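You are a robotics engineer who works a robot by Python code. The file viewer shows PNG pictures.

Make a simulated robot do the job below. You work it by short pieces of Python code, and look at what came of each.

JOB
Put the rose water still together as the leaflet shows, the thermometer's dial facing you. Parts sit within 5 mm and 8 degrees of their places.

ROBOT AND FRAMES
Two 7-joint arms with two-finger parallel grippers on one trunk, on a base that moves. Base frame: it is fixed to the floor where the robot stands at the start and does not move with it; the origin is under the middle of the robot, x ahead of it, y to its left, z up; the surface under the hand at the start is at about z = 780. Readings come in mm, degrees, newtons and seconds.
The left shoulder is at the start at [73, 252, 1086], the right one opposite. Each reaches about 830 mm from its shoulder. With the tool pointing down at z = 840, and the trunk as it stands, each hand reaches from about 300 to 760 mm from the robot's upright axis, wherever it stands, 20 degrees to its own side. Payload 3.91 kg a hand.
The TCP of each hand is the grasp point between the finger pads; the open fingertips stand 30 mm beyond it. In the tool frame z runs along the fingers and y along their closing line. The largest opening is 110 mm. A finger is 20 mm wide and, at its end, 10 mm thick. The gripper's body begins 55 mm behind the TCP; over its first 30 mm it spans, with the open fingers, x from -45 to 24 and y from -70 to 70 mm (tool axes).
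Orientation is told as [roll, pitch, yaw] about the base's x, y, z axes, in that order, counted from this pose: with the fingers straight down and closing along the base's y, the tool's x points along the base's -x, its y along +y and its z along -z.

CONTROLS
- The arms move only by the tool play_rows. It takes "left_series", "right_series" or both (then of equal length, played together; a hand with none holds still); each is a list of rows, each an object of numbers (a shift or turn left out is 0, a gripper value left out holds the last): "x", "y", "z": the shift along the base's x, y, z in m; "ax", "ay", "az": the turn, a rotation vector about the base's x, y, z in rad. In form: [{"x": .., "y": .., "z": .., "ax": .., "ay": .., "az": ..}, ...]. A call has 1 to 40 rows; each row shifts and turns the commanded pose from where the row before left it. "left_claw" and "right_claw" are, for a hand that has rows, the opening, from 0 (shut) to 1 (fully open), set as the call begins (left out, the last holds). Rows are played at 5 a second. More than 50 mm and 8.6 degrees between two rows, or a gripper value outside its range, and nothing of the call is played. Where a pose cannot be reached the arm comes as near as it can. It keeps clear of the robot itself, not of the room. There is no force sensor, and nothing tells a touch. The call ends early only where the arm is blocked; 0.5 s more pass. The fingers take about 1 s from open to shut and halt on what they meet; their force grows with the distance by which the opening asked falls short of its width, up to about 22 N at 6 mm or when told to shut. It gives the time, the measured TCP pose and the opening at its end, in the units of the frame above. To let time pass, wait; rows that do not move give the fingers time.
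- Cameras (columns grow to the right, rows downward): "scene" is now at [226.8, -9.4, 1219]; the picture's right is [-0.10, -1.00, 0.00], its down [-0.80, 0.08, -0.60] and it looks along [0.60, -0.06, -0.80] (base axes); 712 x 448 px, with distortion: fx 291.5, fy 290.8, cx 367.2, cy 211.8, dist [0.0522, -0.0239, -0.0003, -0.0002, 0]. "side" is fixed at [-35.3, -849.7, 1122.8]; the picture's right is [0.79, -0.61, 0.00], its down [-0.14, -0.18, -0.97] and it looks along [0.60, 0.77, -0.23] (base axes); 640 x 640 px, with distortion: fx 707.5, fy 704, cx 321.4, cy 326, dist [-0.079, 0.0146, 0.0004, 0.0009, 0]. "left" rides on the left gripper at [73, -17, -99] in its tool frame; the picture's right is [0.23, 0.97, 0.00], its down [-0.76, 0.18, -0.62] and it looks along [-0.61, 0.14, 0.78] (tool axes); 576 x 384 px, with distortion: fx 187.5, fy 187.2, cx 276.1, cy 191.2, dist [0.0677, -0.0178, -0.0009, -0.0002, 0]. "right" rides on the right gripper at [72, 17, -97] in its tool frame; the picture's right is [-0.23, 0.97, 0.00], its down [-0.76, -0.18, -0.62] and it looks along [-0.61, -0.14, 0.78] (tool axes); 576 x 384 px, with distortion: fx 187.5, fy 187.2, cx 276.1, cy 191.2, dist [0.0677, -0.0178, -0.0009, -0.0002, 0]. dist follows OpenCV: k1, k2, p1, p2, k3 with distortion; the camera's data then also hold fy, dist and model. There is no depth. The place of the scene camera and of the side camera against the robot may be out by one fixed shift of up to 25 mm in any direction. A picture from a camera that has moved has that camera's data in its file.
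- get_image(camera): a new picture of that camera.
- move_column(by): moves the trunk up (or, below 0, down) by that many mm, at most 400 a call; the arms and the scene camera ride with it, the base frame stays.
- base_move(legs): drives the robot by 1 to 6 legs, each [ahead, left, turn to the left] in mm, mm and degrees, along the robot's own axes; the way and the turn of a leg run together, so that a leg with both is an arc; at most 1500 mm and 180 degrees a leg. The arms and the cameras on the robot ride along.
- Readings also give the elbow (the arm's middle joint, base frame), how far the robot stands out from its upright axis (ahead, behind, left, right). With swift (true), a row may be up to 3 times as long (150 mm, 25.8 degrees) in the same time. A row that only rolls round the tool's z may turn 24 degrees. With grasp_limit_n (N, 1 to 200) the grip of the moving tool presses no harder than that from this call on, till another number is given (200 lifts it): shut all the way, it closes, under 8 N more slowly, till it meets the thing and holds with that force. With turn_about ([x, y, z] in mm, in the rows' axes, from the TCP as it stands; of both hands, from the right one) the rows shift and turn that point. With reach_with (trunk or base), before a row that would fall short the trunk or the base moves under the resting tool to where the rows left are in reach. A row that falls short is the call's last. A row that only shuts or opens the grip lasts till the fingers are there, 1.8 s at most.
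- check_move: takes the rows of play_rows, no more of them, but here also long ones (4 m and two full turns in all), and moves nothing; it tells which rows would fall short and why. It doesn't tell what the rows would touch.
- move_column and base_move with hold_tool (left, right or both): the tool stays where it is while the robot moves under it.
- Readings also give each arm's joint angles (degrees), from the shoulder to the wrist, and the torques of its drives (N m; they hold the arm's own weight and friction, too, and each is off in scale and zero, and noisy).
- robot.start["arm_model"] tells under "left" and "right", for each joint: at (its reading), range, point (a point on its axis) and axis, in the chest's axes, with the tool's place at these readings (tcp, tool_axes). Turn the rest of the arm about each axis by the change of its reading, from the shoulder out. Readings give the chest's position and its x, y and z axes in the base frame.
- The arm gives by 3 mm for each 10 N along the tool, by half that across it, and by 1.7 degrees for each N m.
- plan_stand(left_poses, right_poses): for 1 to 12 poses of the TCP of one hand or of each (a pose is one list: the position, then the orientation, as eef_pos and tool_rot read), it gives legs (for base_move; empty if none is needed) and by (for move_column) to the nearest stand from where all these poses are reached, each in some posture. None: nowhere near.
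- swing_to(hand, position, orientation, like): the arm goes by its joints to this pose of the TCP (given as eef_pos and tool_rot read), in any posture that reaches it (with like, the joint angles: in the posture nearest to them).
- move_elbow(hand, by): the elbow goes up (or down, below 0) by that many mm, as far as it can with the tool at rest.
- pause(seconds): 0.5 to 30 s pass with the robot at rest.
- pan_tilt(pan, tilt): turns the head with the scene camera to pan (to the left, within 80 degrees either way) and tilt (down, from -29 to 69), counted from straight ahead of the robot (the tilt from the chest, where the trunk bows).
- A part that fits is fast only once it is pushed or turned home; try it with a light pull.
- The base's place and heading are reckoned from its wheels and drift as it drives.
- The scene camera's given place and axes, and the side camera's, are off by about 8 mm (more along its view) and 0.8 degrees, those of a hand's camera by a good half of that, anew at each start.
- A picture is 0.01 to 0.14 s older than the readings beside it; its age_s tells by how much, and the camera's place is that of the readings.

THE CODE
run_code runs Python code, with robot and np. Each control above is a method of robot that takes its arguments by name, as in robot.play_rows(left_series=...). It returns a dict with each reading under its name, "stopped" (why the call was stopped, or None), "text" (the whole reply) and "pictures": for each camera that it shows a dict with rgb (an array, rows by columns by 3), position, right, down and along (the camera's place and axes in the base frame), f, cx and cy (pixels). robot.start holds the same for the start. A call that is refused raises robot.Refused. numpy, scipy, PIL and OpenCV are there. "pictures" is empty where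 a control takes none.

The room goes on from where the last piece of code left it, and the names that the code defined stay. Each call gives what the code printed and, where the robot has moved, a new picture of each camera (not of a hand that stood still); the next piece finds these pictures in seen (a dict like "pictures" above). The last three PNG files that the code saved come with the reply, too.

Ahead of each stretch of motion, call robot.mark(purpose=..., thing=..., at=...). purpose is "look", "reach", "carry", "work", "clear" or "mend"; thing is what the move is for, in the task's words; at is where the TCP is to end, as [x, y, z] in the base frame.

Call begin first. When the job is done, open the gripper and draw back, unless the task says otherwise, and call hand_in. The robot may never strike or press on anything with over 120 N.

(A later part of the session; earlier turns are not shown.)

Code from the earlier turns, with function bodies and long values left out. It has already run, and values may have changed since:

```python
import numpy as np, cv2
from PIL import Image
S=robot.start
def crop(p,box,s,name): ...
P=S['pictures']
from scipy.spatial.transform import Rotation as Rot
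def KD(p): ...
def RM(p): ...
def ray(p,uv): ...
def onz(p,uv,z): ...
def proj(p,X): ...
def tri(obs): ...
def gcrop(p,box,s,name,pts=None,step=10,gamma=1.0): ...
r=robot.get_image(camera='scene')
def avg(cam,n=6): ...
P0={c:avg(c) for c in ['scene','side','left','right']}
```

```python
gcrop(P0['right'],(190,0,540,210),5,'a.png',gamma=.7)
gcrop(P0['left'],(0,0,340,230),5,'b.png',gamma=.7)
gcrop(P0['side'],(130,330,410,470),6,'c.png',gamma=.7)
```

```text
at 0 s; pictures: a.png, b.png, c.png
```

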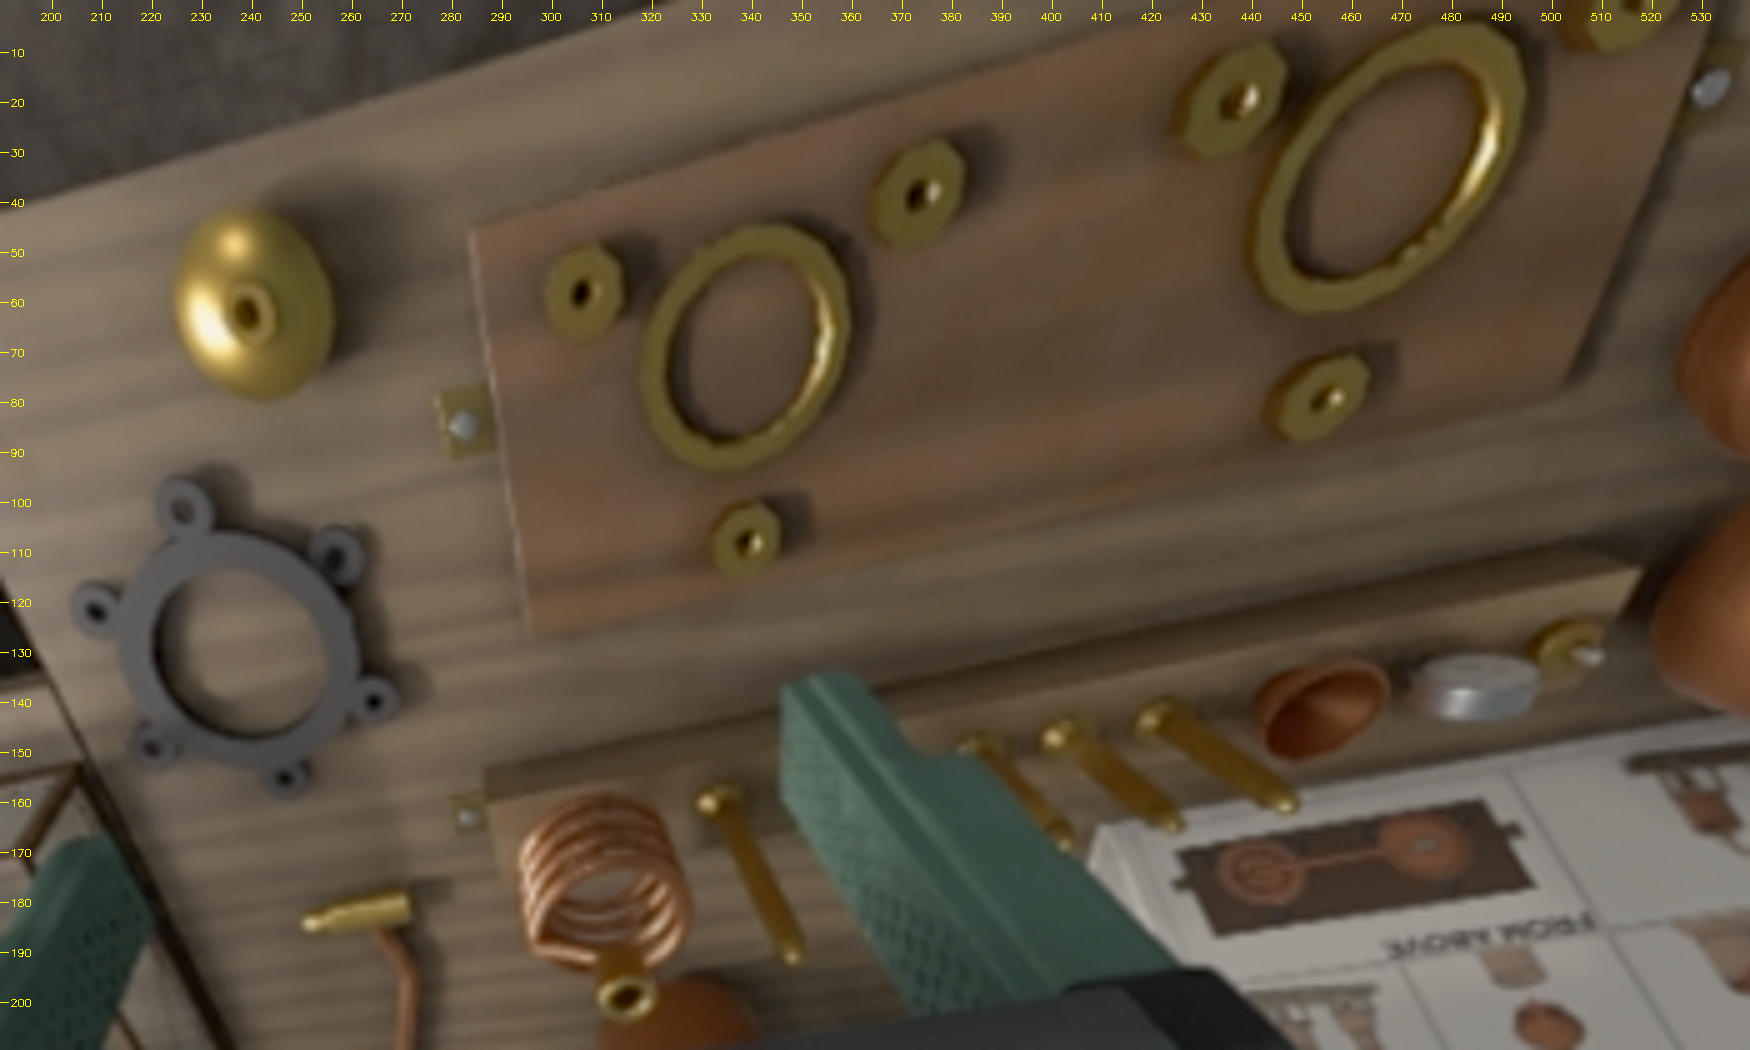

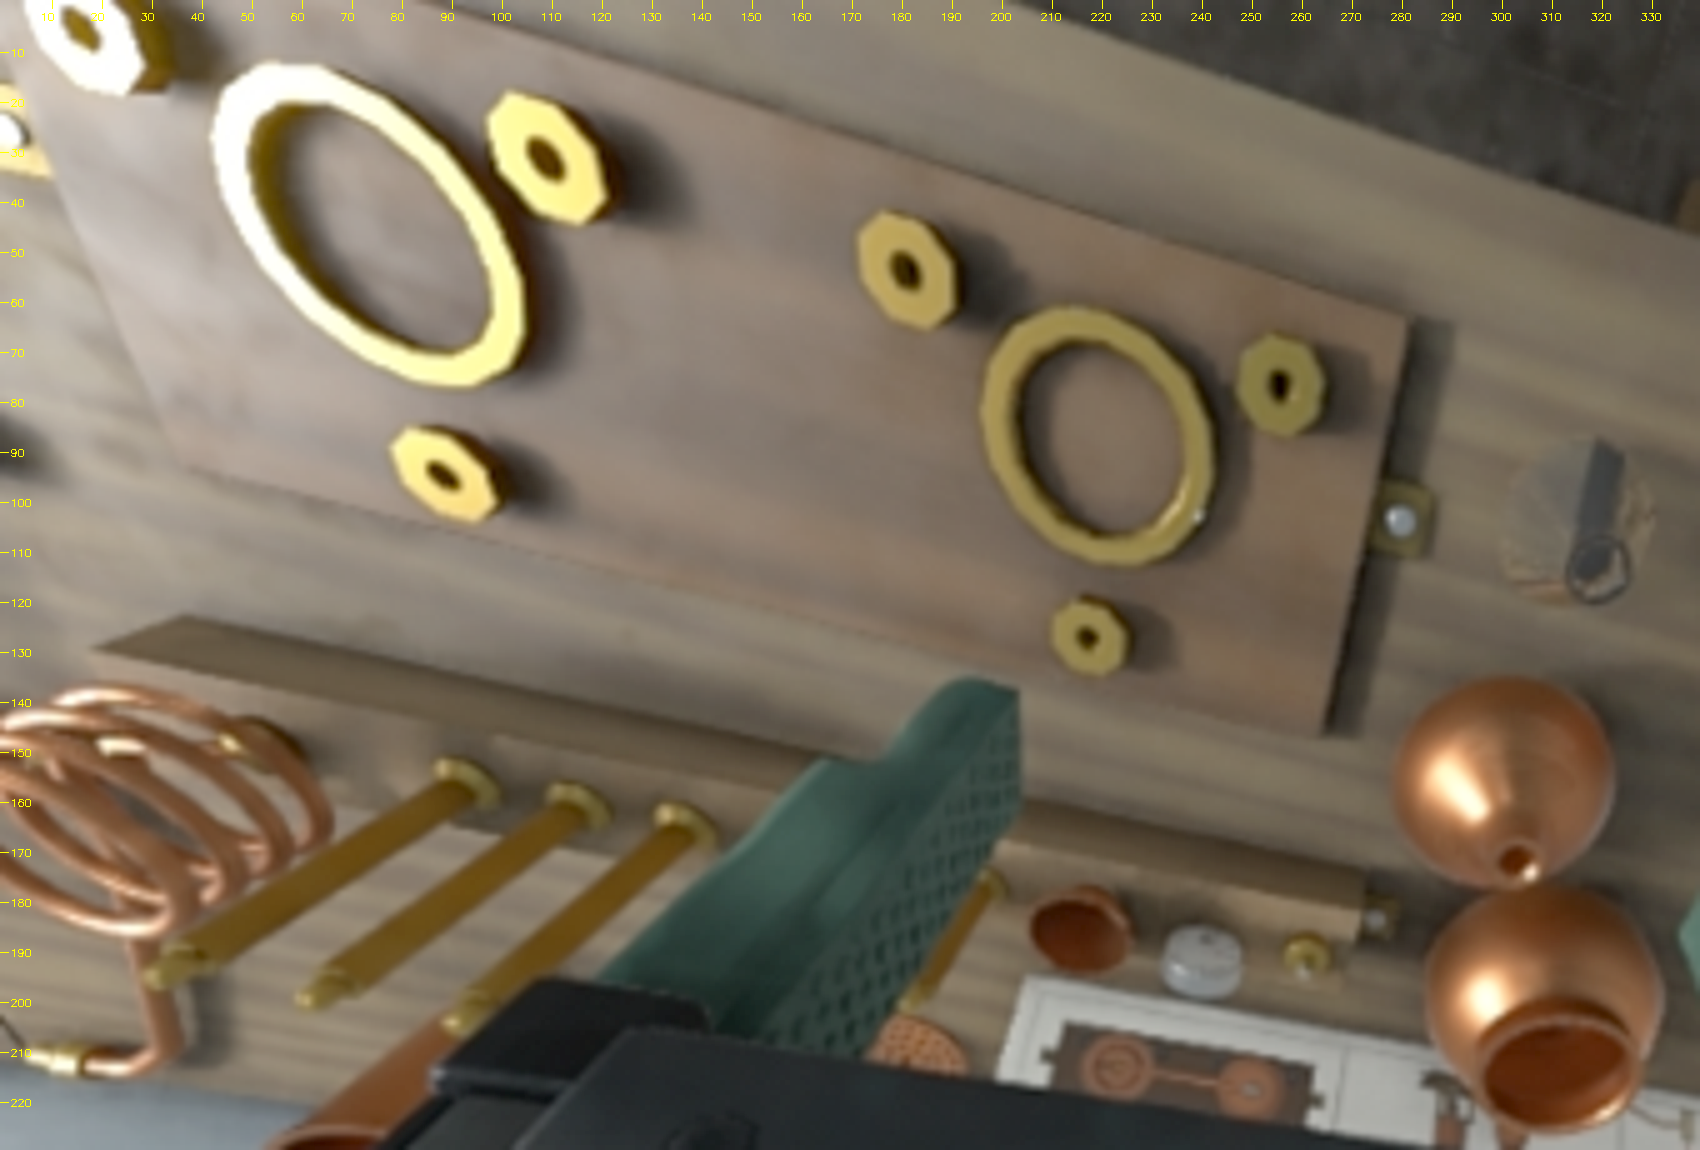

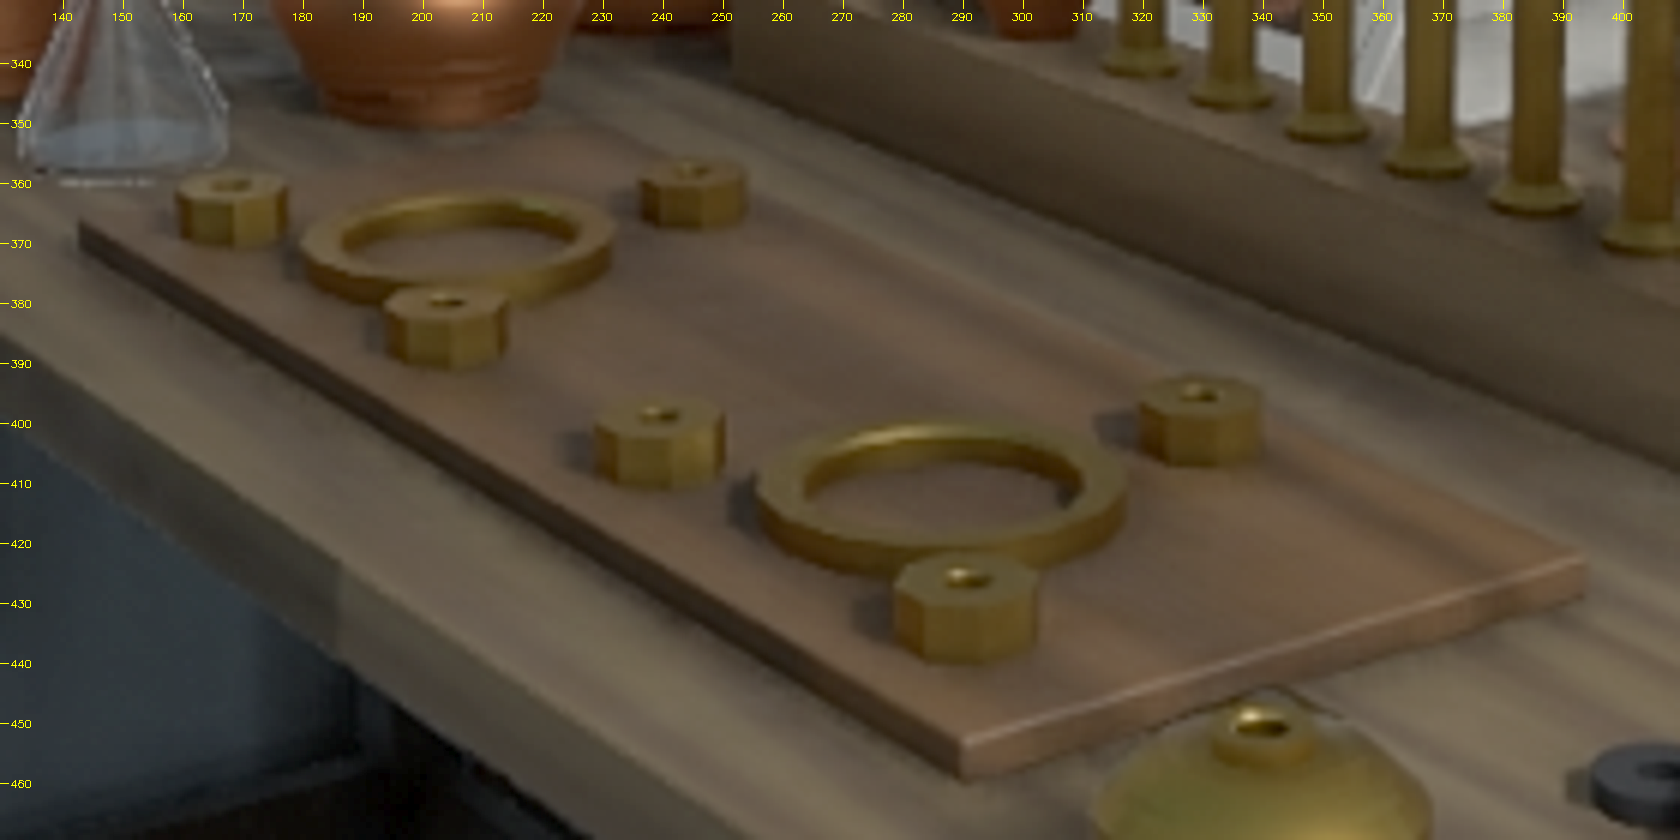

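```python
from scipy.optimize import least_squares
import copy
VIEWS={}  # name -> (camera id, picture)
OBS=[]    # view, point, u, v, sigma
def addview(n,cam,p): VIEWS[n]=(cam,p)
def addobs(view,org,s,d,sig=0.5):
    global OBS
    for k,(X,Y) in d.items():
        OBS=[o for o in OBS if not(o[0]==view and o[1]==k)]
        OBS.append((view,k,org[0]+X/s-.5,org[1]+Y/s-.5,sig))
for c in P0: addview(c+'0',c,P0[c])
addobs('scene0',(230,190),8,dict(LA=(711,270),LB=(366,760),LC=(1022,716),bFL=(263,233),bNL=(146,955),scL=(133,647)))
addobs('scene0',(400,170),6,dict(RA=(279,283),RB=(144,630),RC=(610,602),bFR=(567,222),bNR=(778,713),scR=(727,502),burner=(1181,627),e1=(818,168),e3=(1187,453),e5=(1193,148),e6=(942,88),e2=(910,367),e4=(1311,346)))
addobs('scene0',(230,50),5,dict(s1=(533,388),s2=(652,384),s3=(769,380),l1=(908,260),l2=(1033,256),l3=(1157,254),coil=(1388,227),rNL=(62,620),rNR=(1385,590)),.8)
addobs('right0',(190,0),5,dict(RC=(586,291),RB=(921,194),RA=(748,541),LC=(1238,98),LA=(1323,399),scR=(464,425),scL=(1710,88),bNR=(472,232),bFR=(530,636),bFL=(1565,385),burner=(247,313),e3=(184,510),e2=(336,556),e1=(375,702),e6=(285,777),e5=(152,747),e4=(97,610),coil=(627,997)))
addobs('right0',(190,0),5,dict(l3=(794,960),s1=(1293,808),s2=(1178,829),rNR=(487,800),rNL=(1642,570)),.8)
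addobs('left0',(0,0),5,dict(RC=(84,32),RB=(546,160),RA=(444,476),LC=(906,271),LB=(1280,385),LA=(1089,637),scL=(1401,521),bNL=(1407,318),bFL=(1322,735),bFR=(180,465)))
addobs('left0',(0,0),5,dict(l3=(150,979),l2=(301,1001),l1=(448,1025),rNR=(92,650),rNL=(1362,908)),.8)
addobs('side0',(130,330),6,dict(LB=(232,185),LC=(448,301),LA=(694,171),RB=(659,415),RC=(967,578),RA=(1200,395),bNL=(80,222),bNR=(963,742),bFR=(1587,558),burner=(1262,724)))
addobs('side0',(80,250),3,dict(s1=(722,118),s2=(768,129),s3=(816,141),l1=(869,70),l2=(924,81),l3=(982,93),coil=(1093,101),rNR=(1119,438),rNL=(516,224),e6=(1110,566),e1=(980,626),e2=(1027,692),e3=(1231,746),e4=(1361,673),e5=(1292,607)),.8)
CAL={c:np.zeros(6) for c in ['scene','side','left','right']}
def cor(p,cam,cal=None):
    c=(cal or CAL)[cam]; q=dict(p); R=RM(p)
    U,_,Vt=np.linalg.svd(R); R=U@Vt
    q['position']=np.array(p['position'])+c[:3]@R
    R2=Rot.from_rotvec(np.radians(c[3:])).as_matrix().T@R
    q['right'],q['down'],q['along']=R2
    return q
PT={}
EXTRA=[]
def BA(verbose=True):
    global CAL,PT
    cams=list(CAL); names=sorted({o[1] for o in OBS})
    names=[n for n in names if sum(o[1]==n for o in OBS)>1]
    for n in names:
        if n not in PT: PT[n]=tri([(cor(VIEWS[o[0]][1],VIEWS[o[0]][0]),np.array(o[2:4])) for o in OBS if o[1]==n])[0]
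    byv={v:[o for o in OBS if o[0]==v and o[1] in names] for v in VIEWS}; byv={k:v for k,v in byv.items() if v}
    vs=list(byv)
    x0=np.r_[np.concatenate([CAL[c] for c in cams]),np.concatenate([PT[n] for n in names]),np.zeros(6*len(vs))]
    nc=6*len(cams); npt=3*len(names)
    def un(x): return {c:x[6*i:6*i+6] for i,c in enumerate(cams)},{n:x[nc+3*i:nc+3*i+3] for i,n in enumerate(names)}
    def f(x,show=False):
        cal,pt=un(x); r=[]
        for j,v in enumerate(vs):
            cam,p=VIEWS[v]; dv=x[nc+npt+6*j:nc+npt+6*j+6]
            q=cor(p,cam,{cam:cal[cam]+dv}); os_=byv[v]
            e=proj(q,np.array([pt[o[1]] for o in os_]))-np.array([o[2:4] for o in os_])
            if show: print(v,'rms %.2f'%np.sqrt((e**2).mean()),[(o[1],ee.round(1)) for o,ee in zip(os_,e) if np.abs(ee).max()>1.0],dv.round(2) if np.abs(dv).max()>.5 else '')
            r.append((e/np.array([o[4] for o in os_])[:,None]).ravel())
            r.append(dv/np.array([.3,.3,.3,.08,.08,.08]))
        for c in cams:
            r.append(cal[c]/(np.array([3,3,4,.4,.4,.4]) if c in('left','right') else np.array([14,14,14,.7,.7,.7])))
        for ex in EXTRA: r.append(np.atleast_1d(ex(pt,cal)))
        return np.concatenate(r)
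    s=least_squares(f,x0,loss='soft_l1',f_scale=2,x_scale='jac')
    cal,pt=un(s.x); CAL=cal; PT.update(pt)
    if verbose:
        f(s.x,True)
        cov=np.linalg.inv(s.jac.T@s.jac); sd=np.sqrt(np.diag(cov))
        for i,c in enumerate(cams): print(c,np.array2string(cal[c],precision=2),np.array2string(sd[6*i:6*i+6],precision=2))
        for i,n in enumerate(names): print(n,pt[n],sd[nc+3*i:nc+3*i+3])
def flat(pt,cal):
    z=np.array([pt[k][2] for k in ['LA','LB','LC','RA','RB','RC']]); z2=np.array([pt[k][2] for k in ['bFL','bFR','bNL','bNR']])
    z3=np.array([pt[k][2] for k in ['l1','l2','l3']]);z4=np.array([pt[k][2] for k in ['s1','s2','s3']])
    return np.r_[z-z.mean(),z2-z2.mean(),z3-z3.mean(),z4-z4.mean(),pt['rNL'][2]-pt['rNR'][2]]/.1
EXTRA=[flat]
BA()
```

```text
scene0 rms 0.87 [('e1', array([-0.6,  1.6])), ('e2', array([-0.6,  2.1])), ('e4', array([ 0.9, -2.4])), ('rNL', array([-0.1,  4.8]))] 
side0 rms 13.34 [('e6', array([40.5, -1. ])), ('e1', array([ 43.4, -16.7])), ('e3', array([-51.6,   0.5])), ('e4', array([-47.1,  14.5]))] 
left0 rms 0.32 [('rNL', array([-0.2,  1.2]))] 
right0 rms 1.46 [('e3', array([-3.6,  3.3])), ('e2', array([-4.4,  2.6])), ('e6', array([ 3.5, -2.7])), ('e5', array([ 4. , -2.6]))] 
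scene [ 7.38 18.72 24.66 -0.99  0.79 -1.03] [3.01 3.59 3.32 0.34 0.29 0.23]
side [ 0.94 27.88  2.27 -0.28 -0.48 -0.07] [5.05 5.05 8.15 0.18 0.27 0.18]
left [-0.69  0.82  1.77  0.16 -0.05 -0.11] [2.85 2.53 3.37 0.27 0.26 0.24]
right [ 0.52  0.33 -5.81  0.03 -0.17  0.06] [2.68 2.53 3.47 0.28 0.23 0.23]
LA [493.1  28.9 794.3] [3.6 2.8 5.3]
LB [394.5  88.  794.3] [3.2 3.1 5.3]
LC [393.1 -26.8 794.3] [3.1 2.5 5.3]
RA [ 490.3 -180.9  794.3] [3.6 2.6 5.3]
RB [ 392.1 -122.6  794.3] [3.1 2.3 5.3]
RC [ 390.8 -236.6  794.3] [3.2 2.7 5.3]
bFL [516.5 124.2 781.3] [4.  3.6 5.5]
bFR [ 513.5 -276.2  781.3] [3.8 3.  5.5]
bNL [368.7 124.6 781.2] [3.2 3.4 5.5]
bNR [ 364.5 -273.4  781.2] [3.1 2.9 5.5]
burner [ 367.2 -354.8  812.2] [3.2 3.5 5.2]
coil [ 602.8 -264.9  939.6] [4.3 3.  4.3]
e1 [ 525.2 -355.2  780.1] [4.4 4.  6.6]
e2 [ 467.9 -369.2  756.2] [3.8 3.7 5.8]
e3 [ 433.6 -425.5  767.2] [3.8 4.2 5.7]
e4 [ 457.7 -463.7  786. ] [4.1 5.5 7.2]
e5 [ 511.8 -448.8  803.2] [4.1 4.3 5.4]
e6 [ 544.3 -396.1  793.8] [4.4 4.2 5.5]
l1 [ 605.  -123.3  933.6] [4.2 2.6 4.3]
l2 [ 604.4 -160.9  933.6] [4.2 2.7 4.3]
l3 [ 604.  -198.7  933.5] [4.2 2.8 4.3]
rNL [585.1 157.1 810.2] [4.5 4.  5.3]
rNR [ 577.8 -309.3  810.2] [4.3 3.3 5.3]
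s1 [606.2  -9.3 893.4] [4.4 2.9 4.6]
s2 [606.1 -47.  893.4] [4.4 2.8 4.6]
s3 [605.9 -84.  893.4] [4.4 2.8 4.6]
scL [428.9 137.8 775.3] [3.5 3.6 5.9]
scR [ 423.7 -288.3  776.1] [3.4 3.1 5.9]
at 0 s; pictures: none, as the robot has not moved
```

```python
addobs('side0',(80,250),3,dict(e1=(1110,566),e2=(980,626),e3=(1027,692),e4=(1231,746),e5=(1361,673),e6=(1292,607)),.6)
addobs('scene0',(230,50),5,dict(rNL=(62,645)),1)
BA()
gcrop(P0['scene'],(30,110,260,330),6,'a.png',gamma=.7)
gcrop(P0['side'],(90,265,330,370),7,'b.png',gamma=.7)
gcrop(P0['left'],(270,70,430,240),8,'c.png',gamma=.7)
```

```text
scene0 rms 0.30 [('bFL', array([-0.7,  1. ]))] 
side0 rms 0.19 [] 
left0 rms 0.25 [] 
right0 rms 0.28 [] 
scene [ 8.39 19.18 24.62 -0.89  0.68 -0.99] [2.84 3.44 3.4  0.31 0.26 0.22]
side [ 3.66 28.08  2.02 -0.31 -0.6  -0.01] [5.05 4.98 8.14 0.17 0.27 0.18]
left [-0.77  1.15  2.02  0.15 -0.02 -0.11] [2.86 2.55 3.44 0.27 0.26 0.23]
right [ 0.55 -0.06 -6.53 -0.13 -0.23  0.05] [2.68 2.52 3.52 0.28 0.23 0.22]
LA [493.8  29.  793.6] [3.7 2.8 5.4]
LB [395.   88.1 793.6] [3.2 3.1 5.4]
LC [393.7 -26.9 793.6] [3.2 2.5 5.4]
RA [ 491.  -181.2  793.6] [3.6 2.5 5.4]
RB [ 392.7 -122.8  793.6] [3.1 2.3 5.4]
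RC [ 391.4 -237.1  793.6] [3.2 2.7 5.4]
bFL [517.4 124.5 780.5] [4.  3.5 5.5]
bFR [ 514.3 -276.7  780.5] [3.8 3.  5.5]
bNL [369.2 124.9 780.5] [3.2 3.4 5.5]
bNR [ 365.2 -273.9  780.5] [3.2 2.9 5.5]
burner [ 367.9 -355.5  811.4] [3.3 3.4 5.3]
coil [ 603.8 -265.4  939.1] [4.4 3.  4.3]
e1 [ 526.6 -355.   783. ] [4.  3.5 5.5]
e2 [ 460.1 -354.6  777. ] [3.6 3.5 5.5]
e3 [ 426.5 -410.8  782.7] [3.6 3.9 5.5]
e4 [ 458.9 -469.3  776.7] [3.8 4.4 5.6]
e5 [ 525.2 -469.7  782.5] [4.2 4.4 5.5]
e6 [ 560.1 -413.2  776.7] [4.3 4.  5.6]
l1 [ 605.9 -123.6  933. ] [4.3 2.6 4.3]
l2 [ 605.3 -161.4  933. ] [4.3 2.7 4.3]
l3 [ 605.  -199.1  933. ] [4.2 2.8 4.3]
rNL [585.  157.2 809.2] [4.5 4.  5.3]
rNR [ 578.8 -309.9  809.2] [4.3 3.3 5.3]
s1 [607.1  -9.2 892.8] [4.4 2.9 4.6]
s2 [607.1 -47.  892.8] [4.4 2.8 4.6]
s3 [606.7 -84.3 892.8] [4.5 2.8 4.6]
scL [429.7 138.1 774.4] [3.5 3.6 5.8]
scR [ 424.4 -288.8  775.2] [3.5 3.1 5.8]
at 0 s; pictures: a.png, b.png, c.png
```

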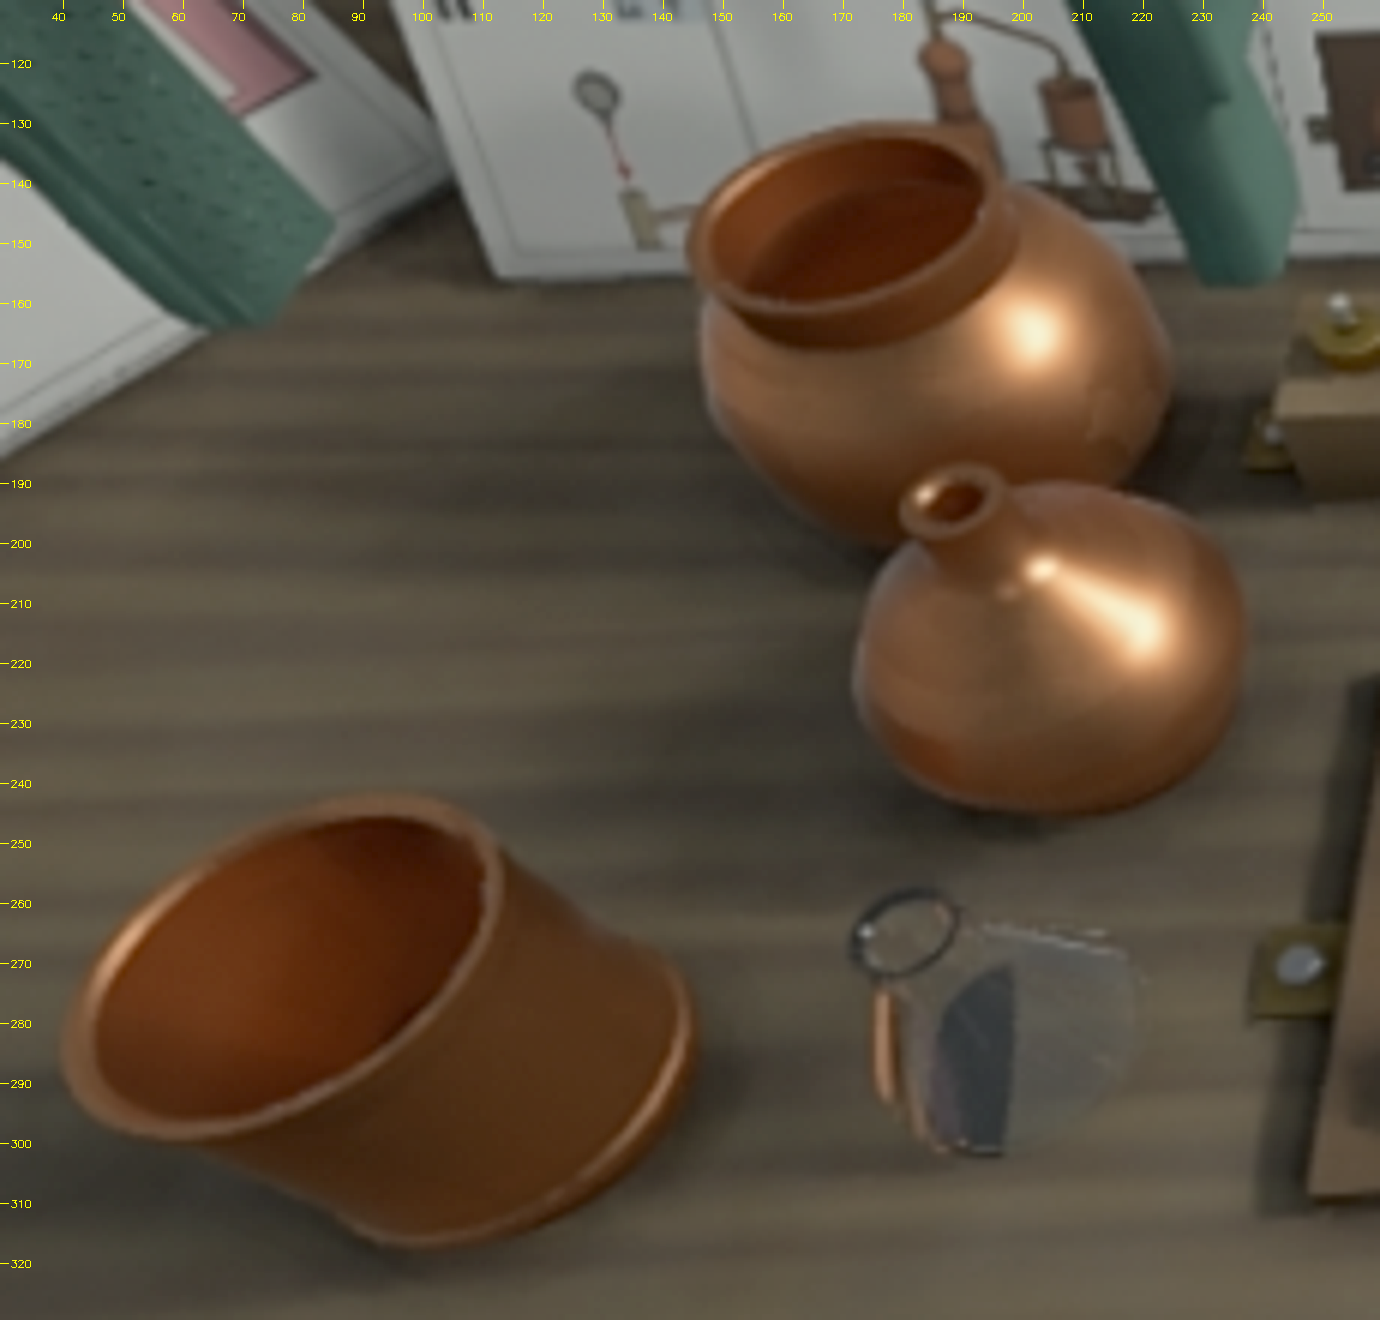

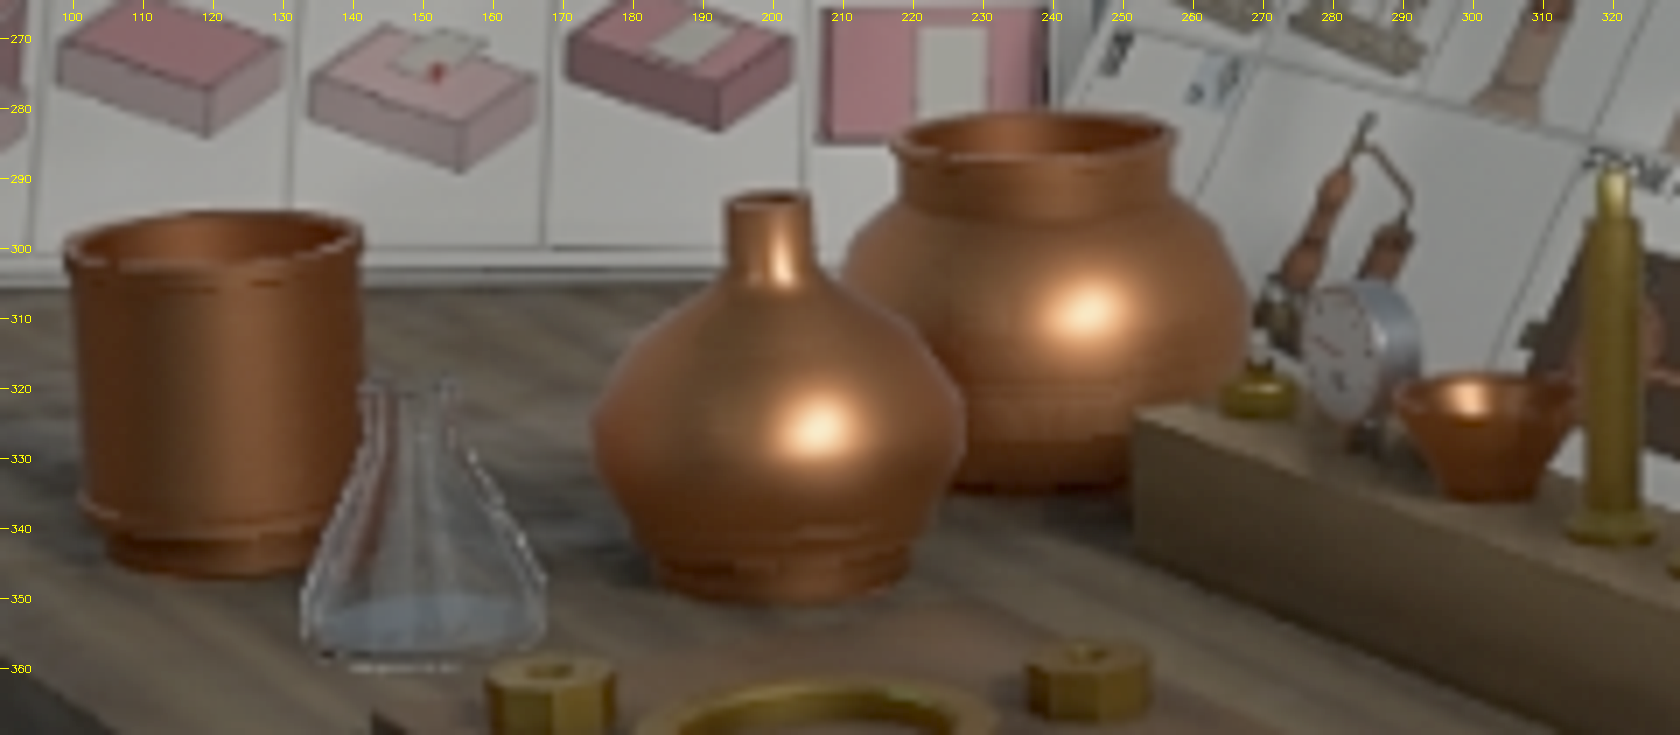

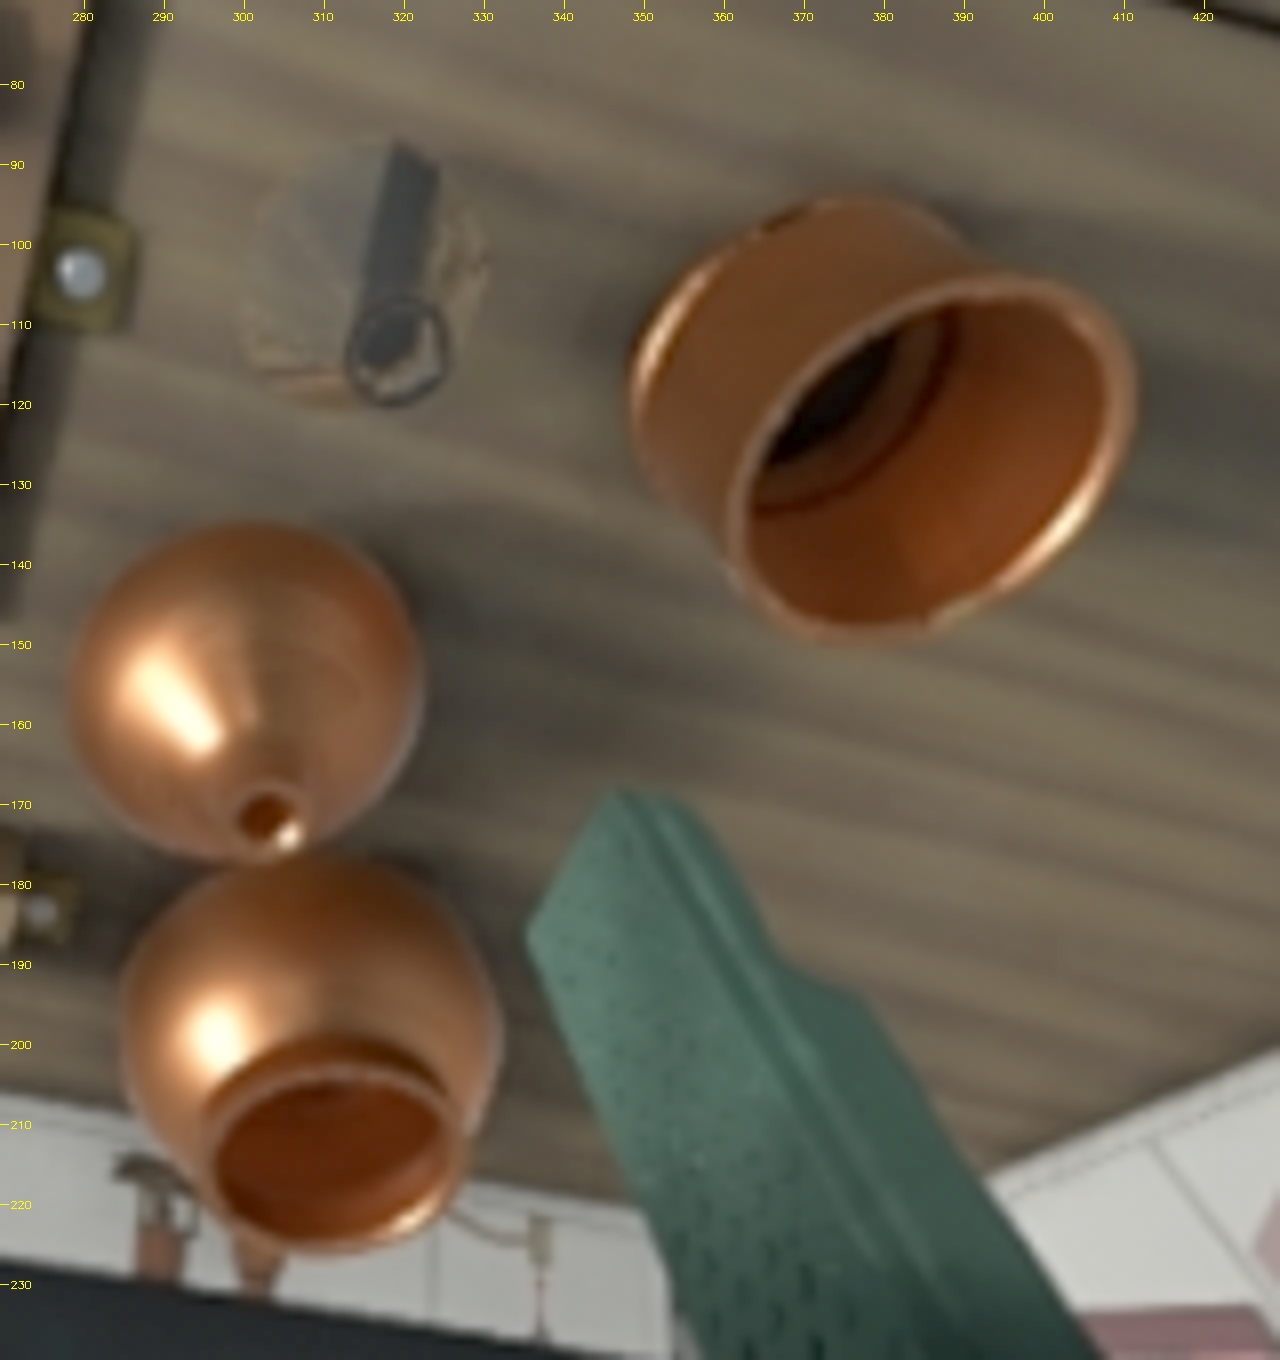

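```python
R0=np.diag([-1.,1,-1])
def TR(rpy): return Rot.from_euler('xyz',rpy,degrees=True).as_matrix()@R0
def pose(r,h): return np.array(r[h+'_eef_pos'],float),TR(r[h+'_tool_rot'])
def fingerpts(w):
    L=[]
    for s in(1,-1):
        for t in np.linspace(0,1,11):
            L+=[[-10+20*t,s*w/2,30],[-10+20*t,s*(w/2+10),30],[-10,s*(w/2+10*t),30],[10,s*(w/2+10*t),30]]
        for z in np.linspace(-55,30,35): L+=[[-10,s*w/2,z],[10,s*w/2,z]]
    return np.array(L)
def fw(r,h):
    p,R=pose(r,h); return p+fingerpts(r[h+'_grip_width'])@R.T
def cc(cam,p): return cor(p,cam)
a=gcrop(P0['left'],(100,120,420,260),5,None,pts=proj(cc('left',P0['left']),fw(S,'left')),gamma=.6)
b=gcrop(P0['right'],(130,120,450,260),5,None,pts=proj(cc('right',P0['right']),fw(S,'right')),gamma=.6)
Image.fromarray(np.vstack([a,b])).save('a.png')
a=gcrop(P0['side'],(110,100,220,220),7,None,pts=proj(cc('side',P0['side']),fw(S,'left')),gamma=.6)
b=gcrop(P0['side'],(290,60,430,180),7,None,pts=proj(cc('side',P0['side']),fw(S,'right')),gamma=.6)
Image.fromarray(np.hstack([a,b])).save('b.png')
a=gcrop(P0['scene'],(0,20,260,180),4,None,pts=proj(cc('scene',P0['scene']),fw(S,'left')),gamma=.6)
b=gcrop(P0['scene'],(600,0,712,160),4,None,pts=proj(cc('scene',P0['scene']),fw(S,'right')),gamma=.6)
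Image.fromarray(np.hstack([a,b])).save('c.png')
for h in('left','right'):
    p,R=pose(S,h); print((P0[h]['position']-p)@R, np.round(RM(P0[h])@R,3).tolist())
```

```text
[ 75.2 -17.1 -98.5] [[0.227, 0.974, -0.002], [-0.762, 0.176, -0.623], [-0.607, 0.143, 0.782]]
[ 70.4  15.3 -97. ] [[-0.23, 0.973, 0.0], [-0.76, -0.179, -0.624], [-0.608, -0.144, 0.781]]
at 0 s; pictures: a.png, b.png, c.png
```

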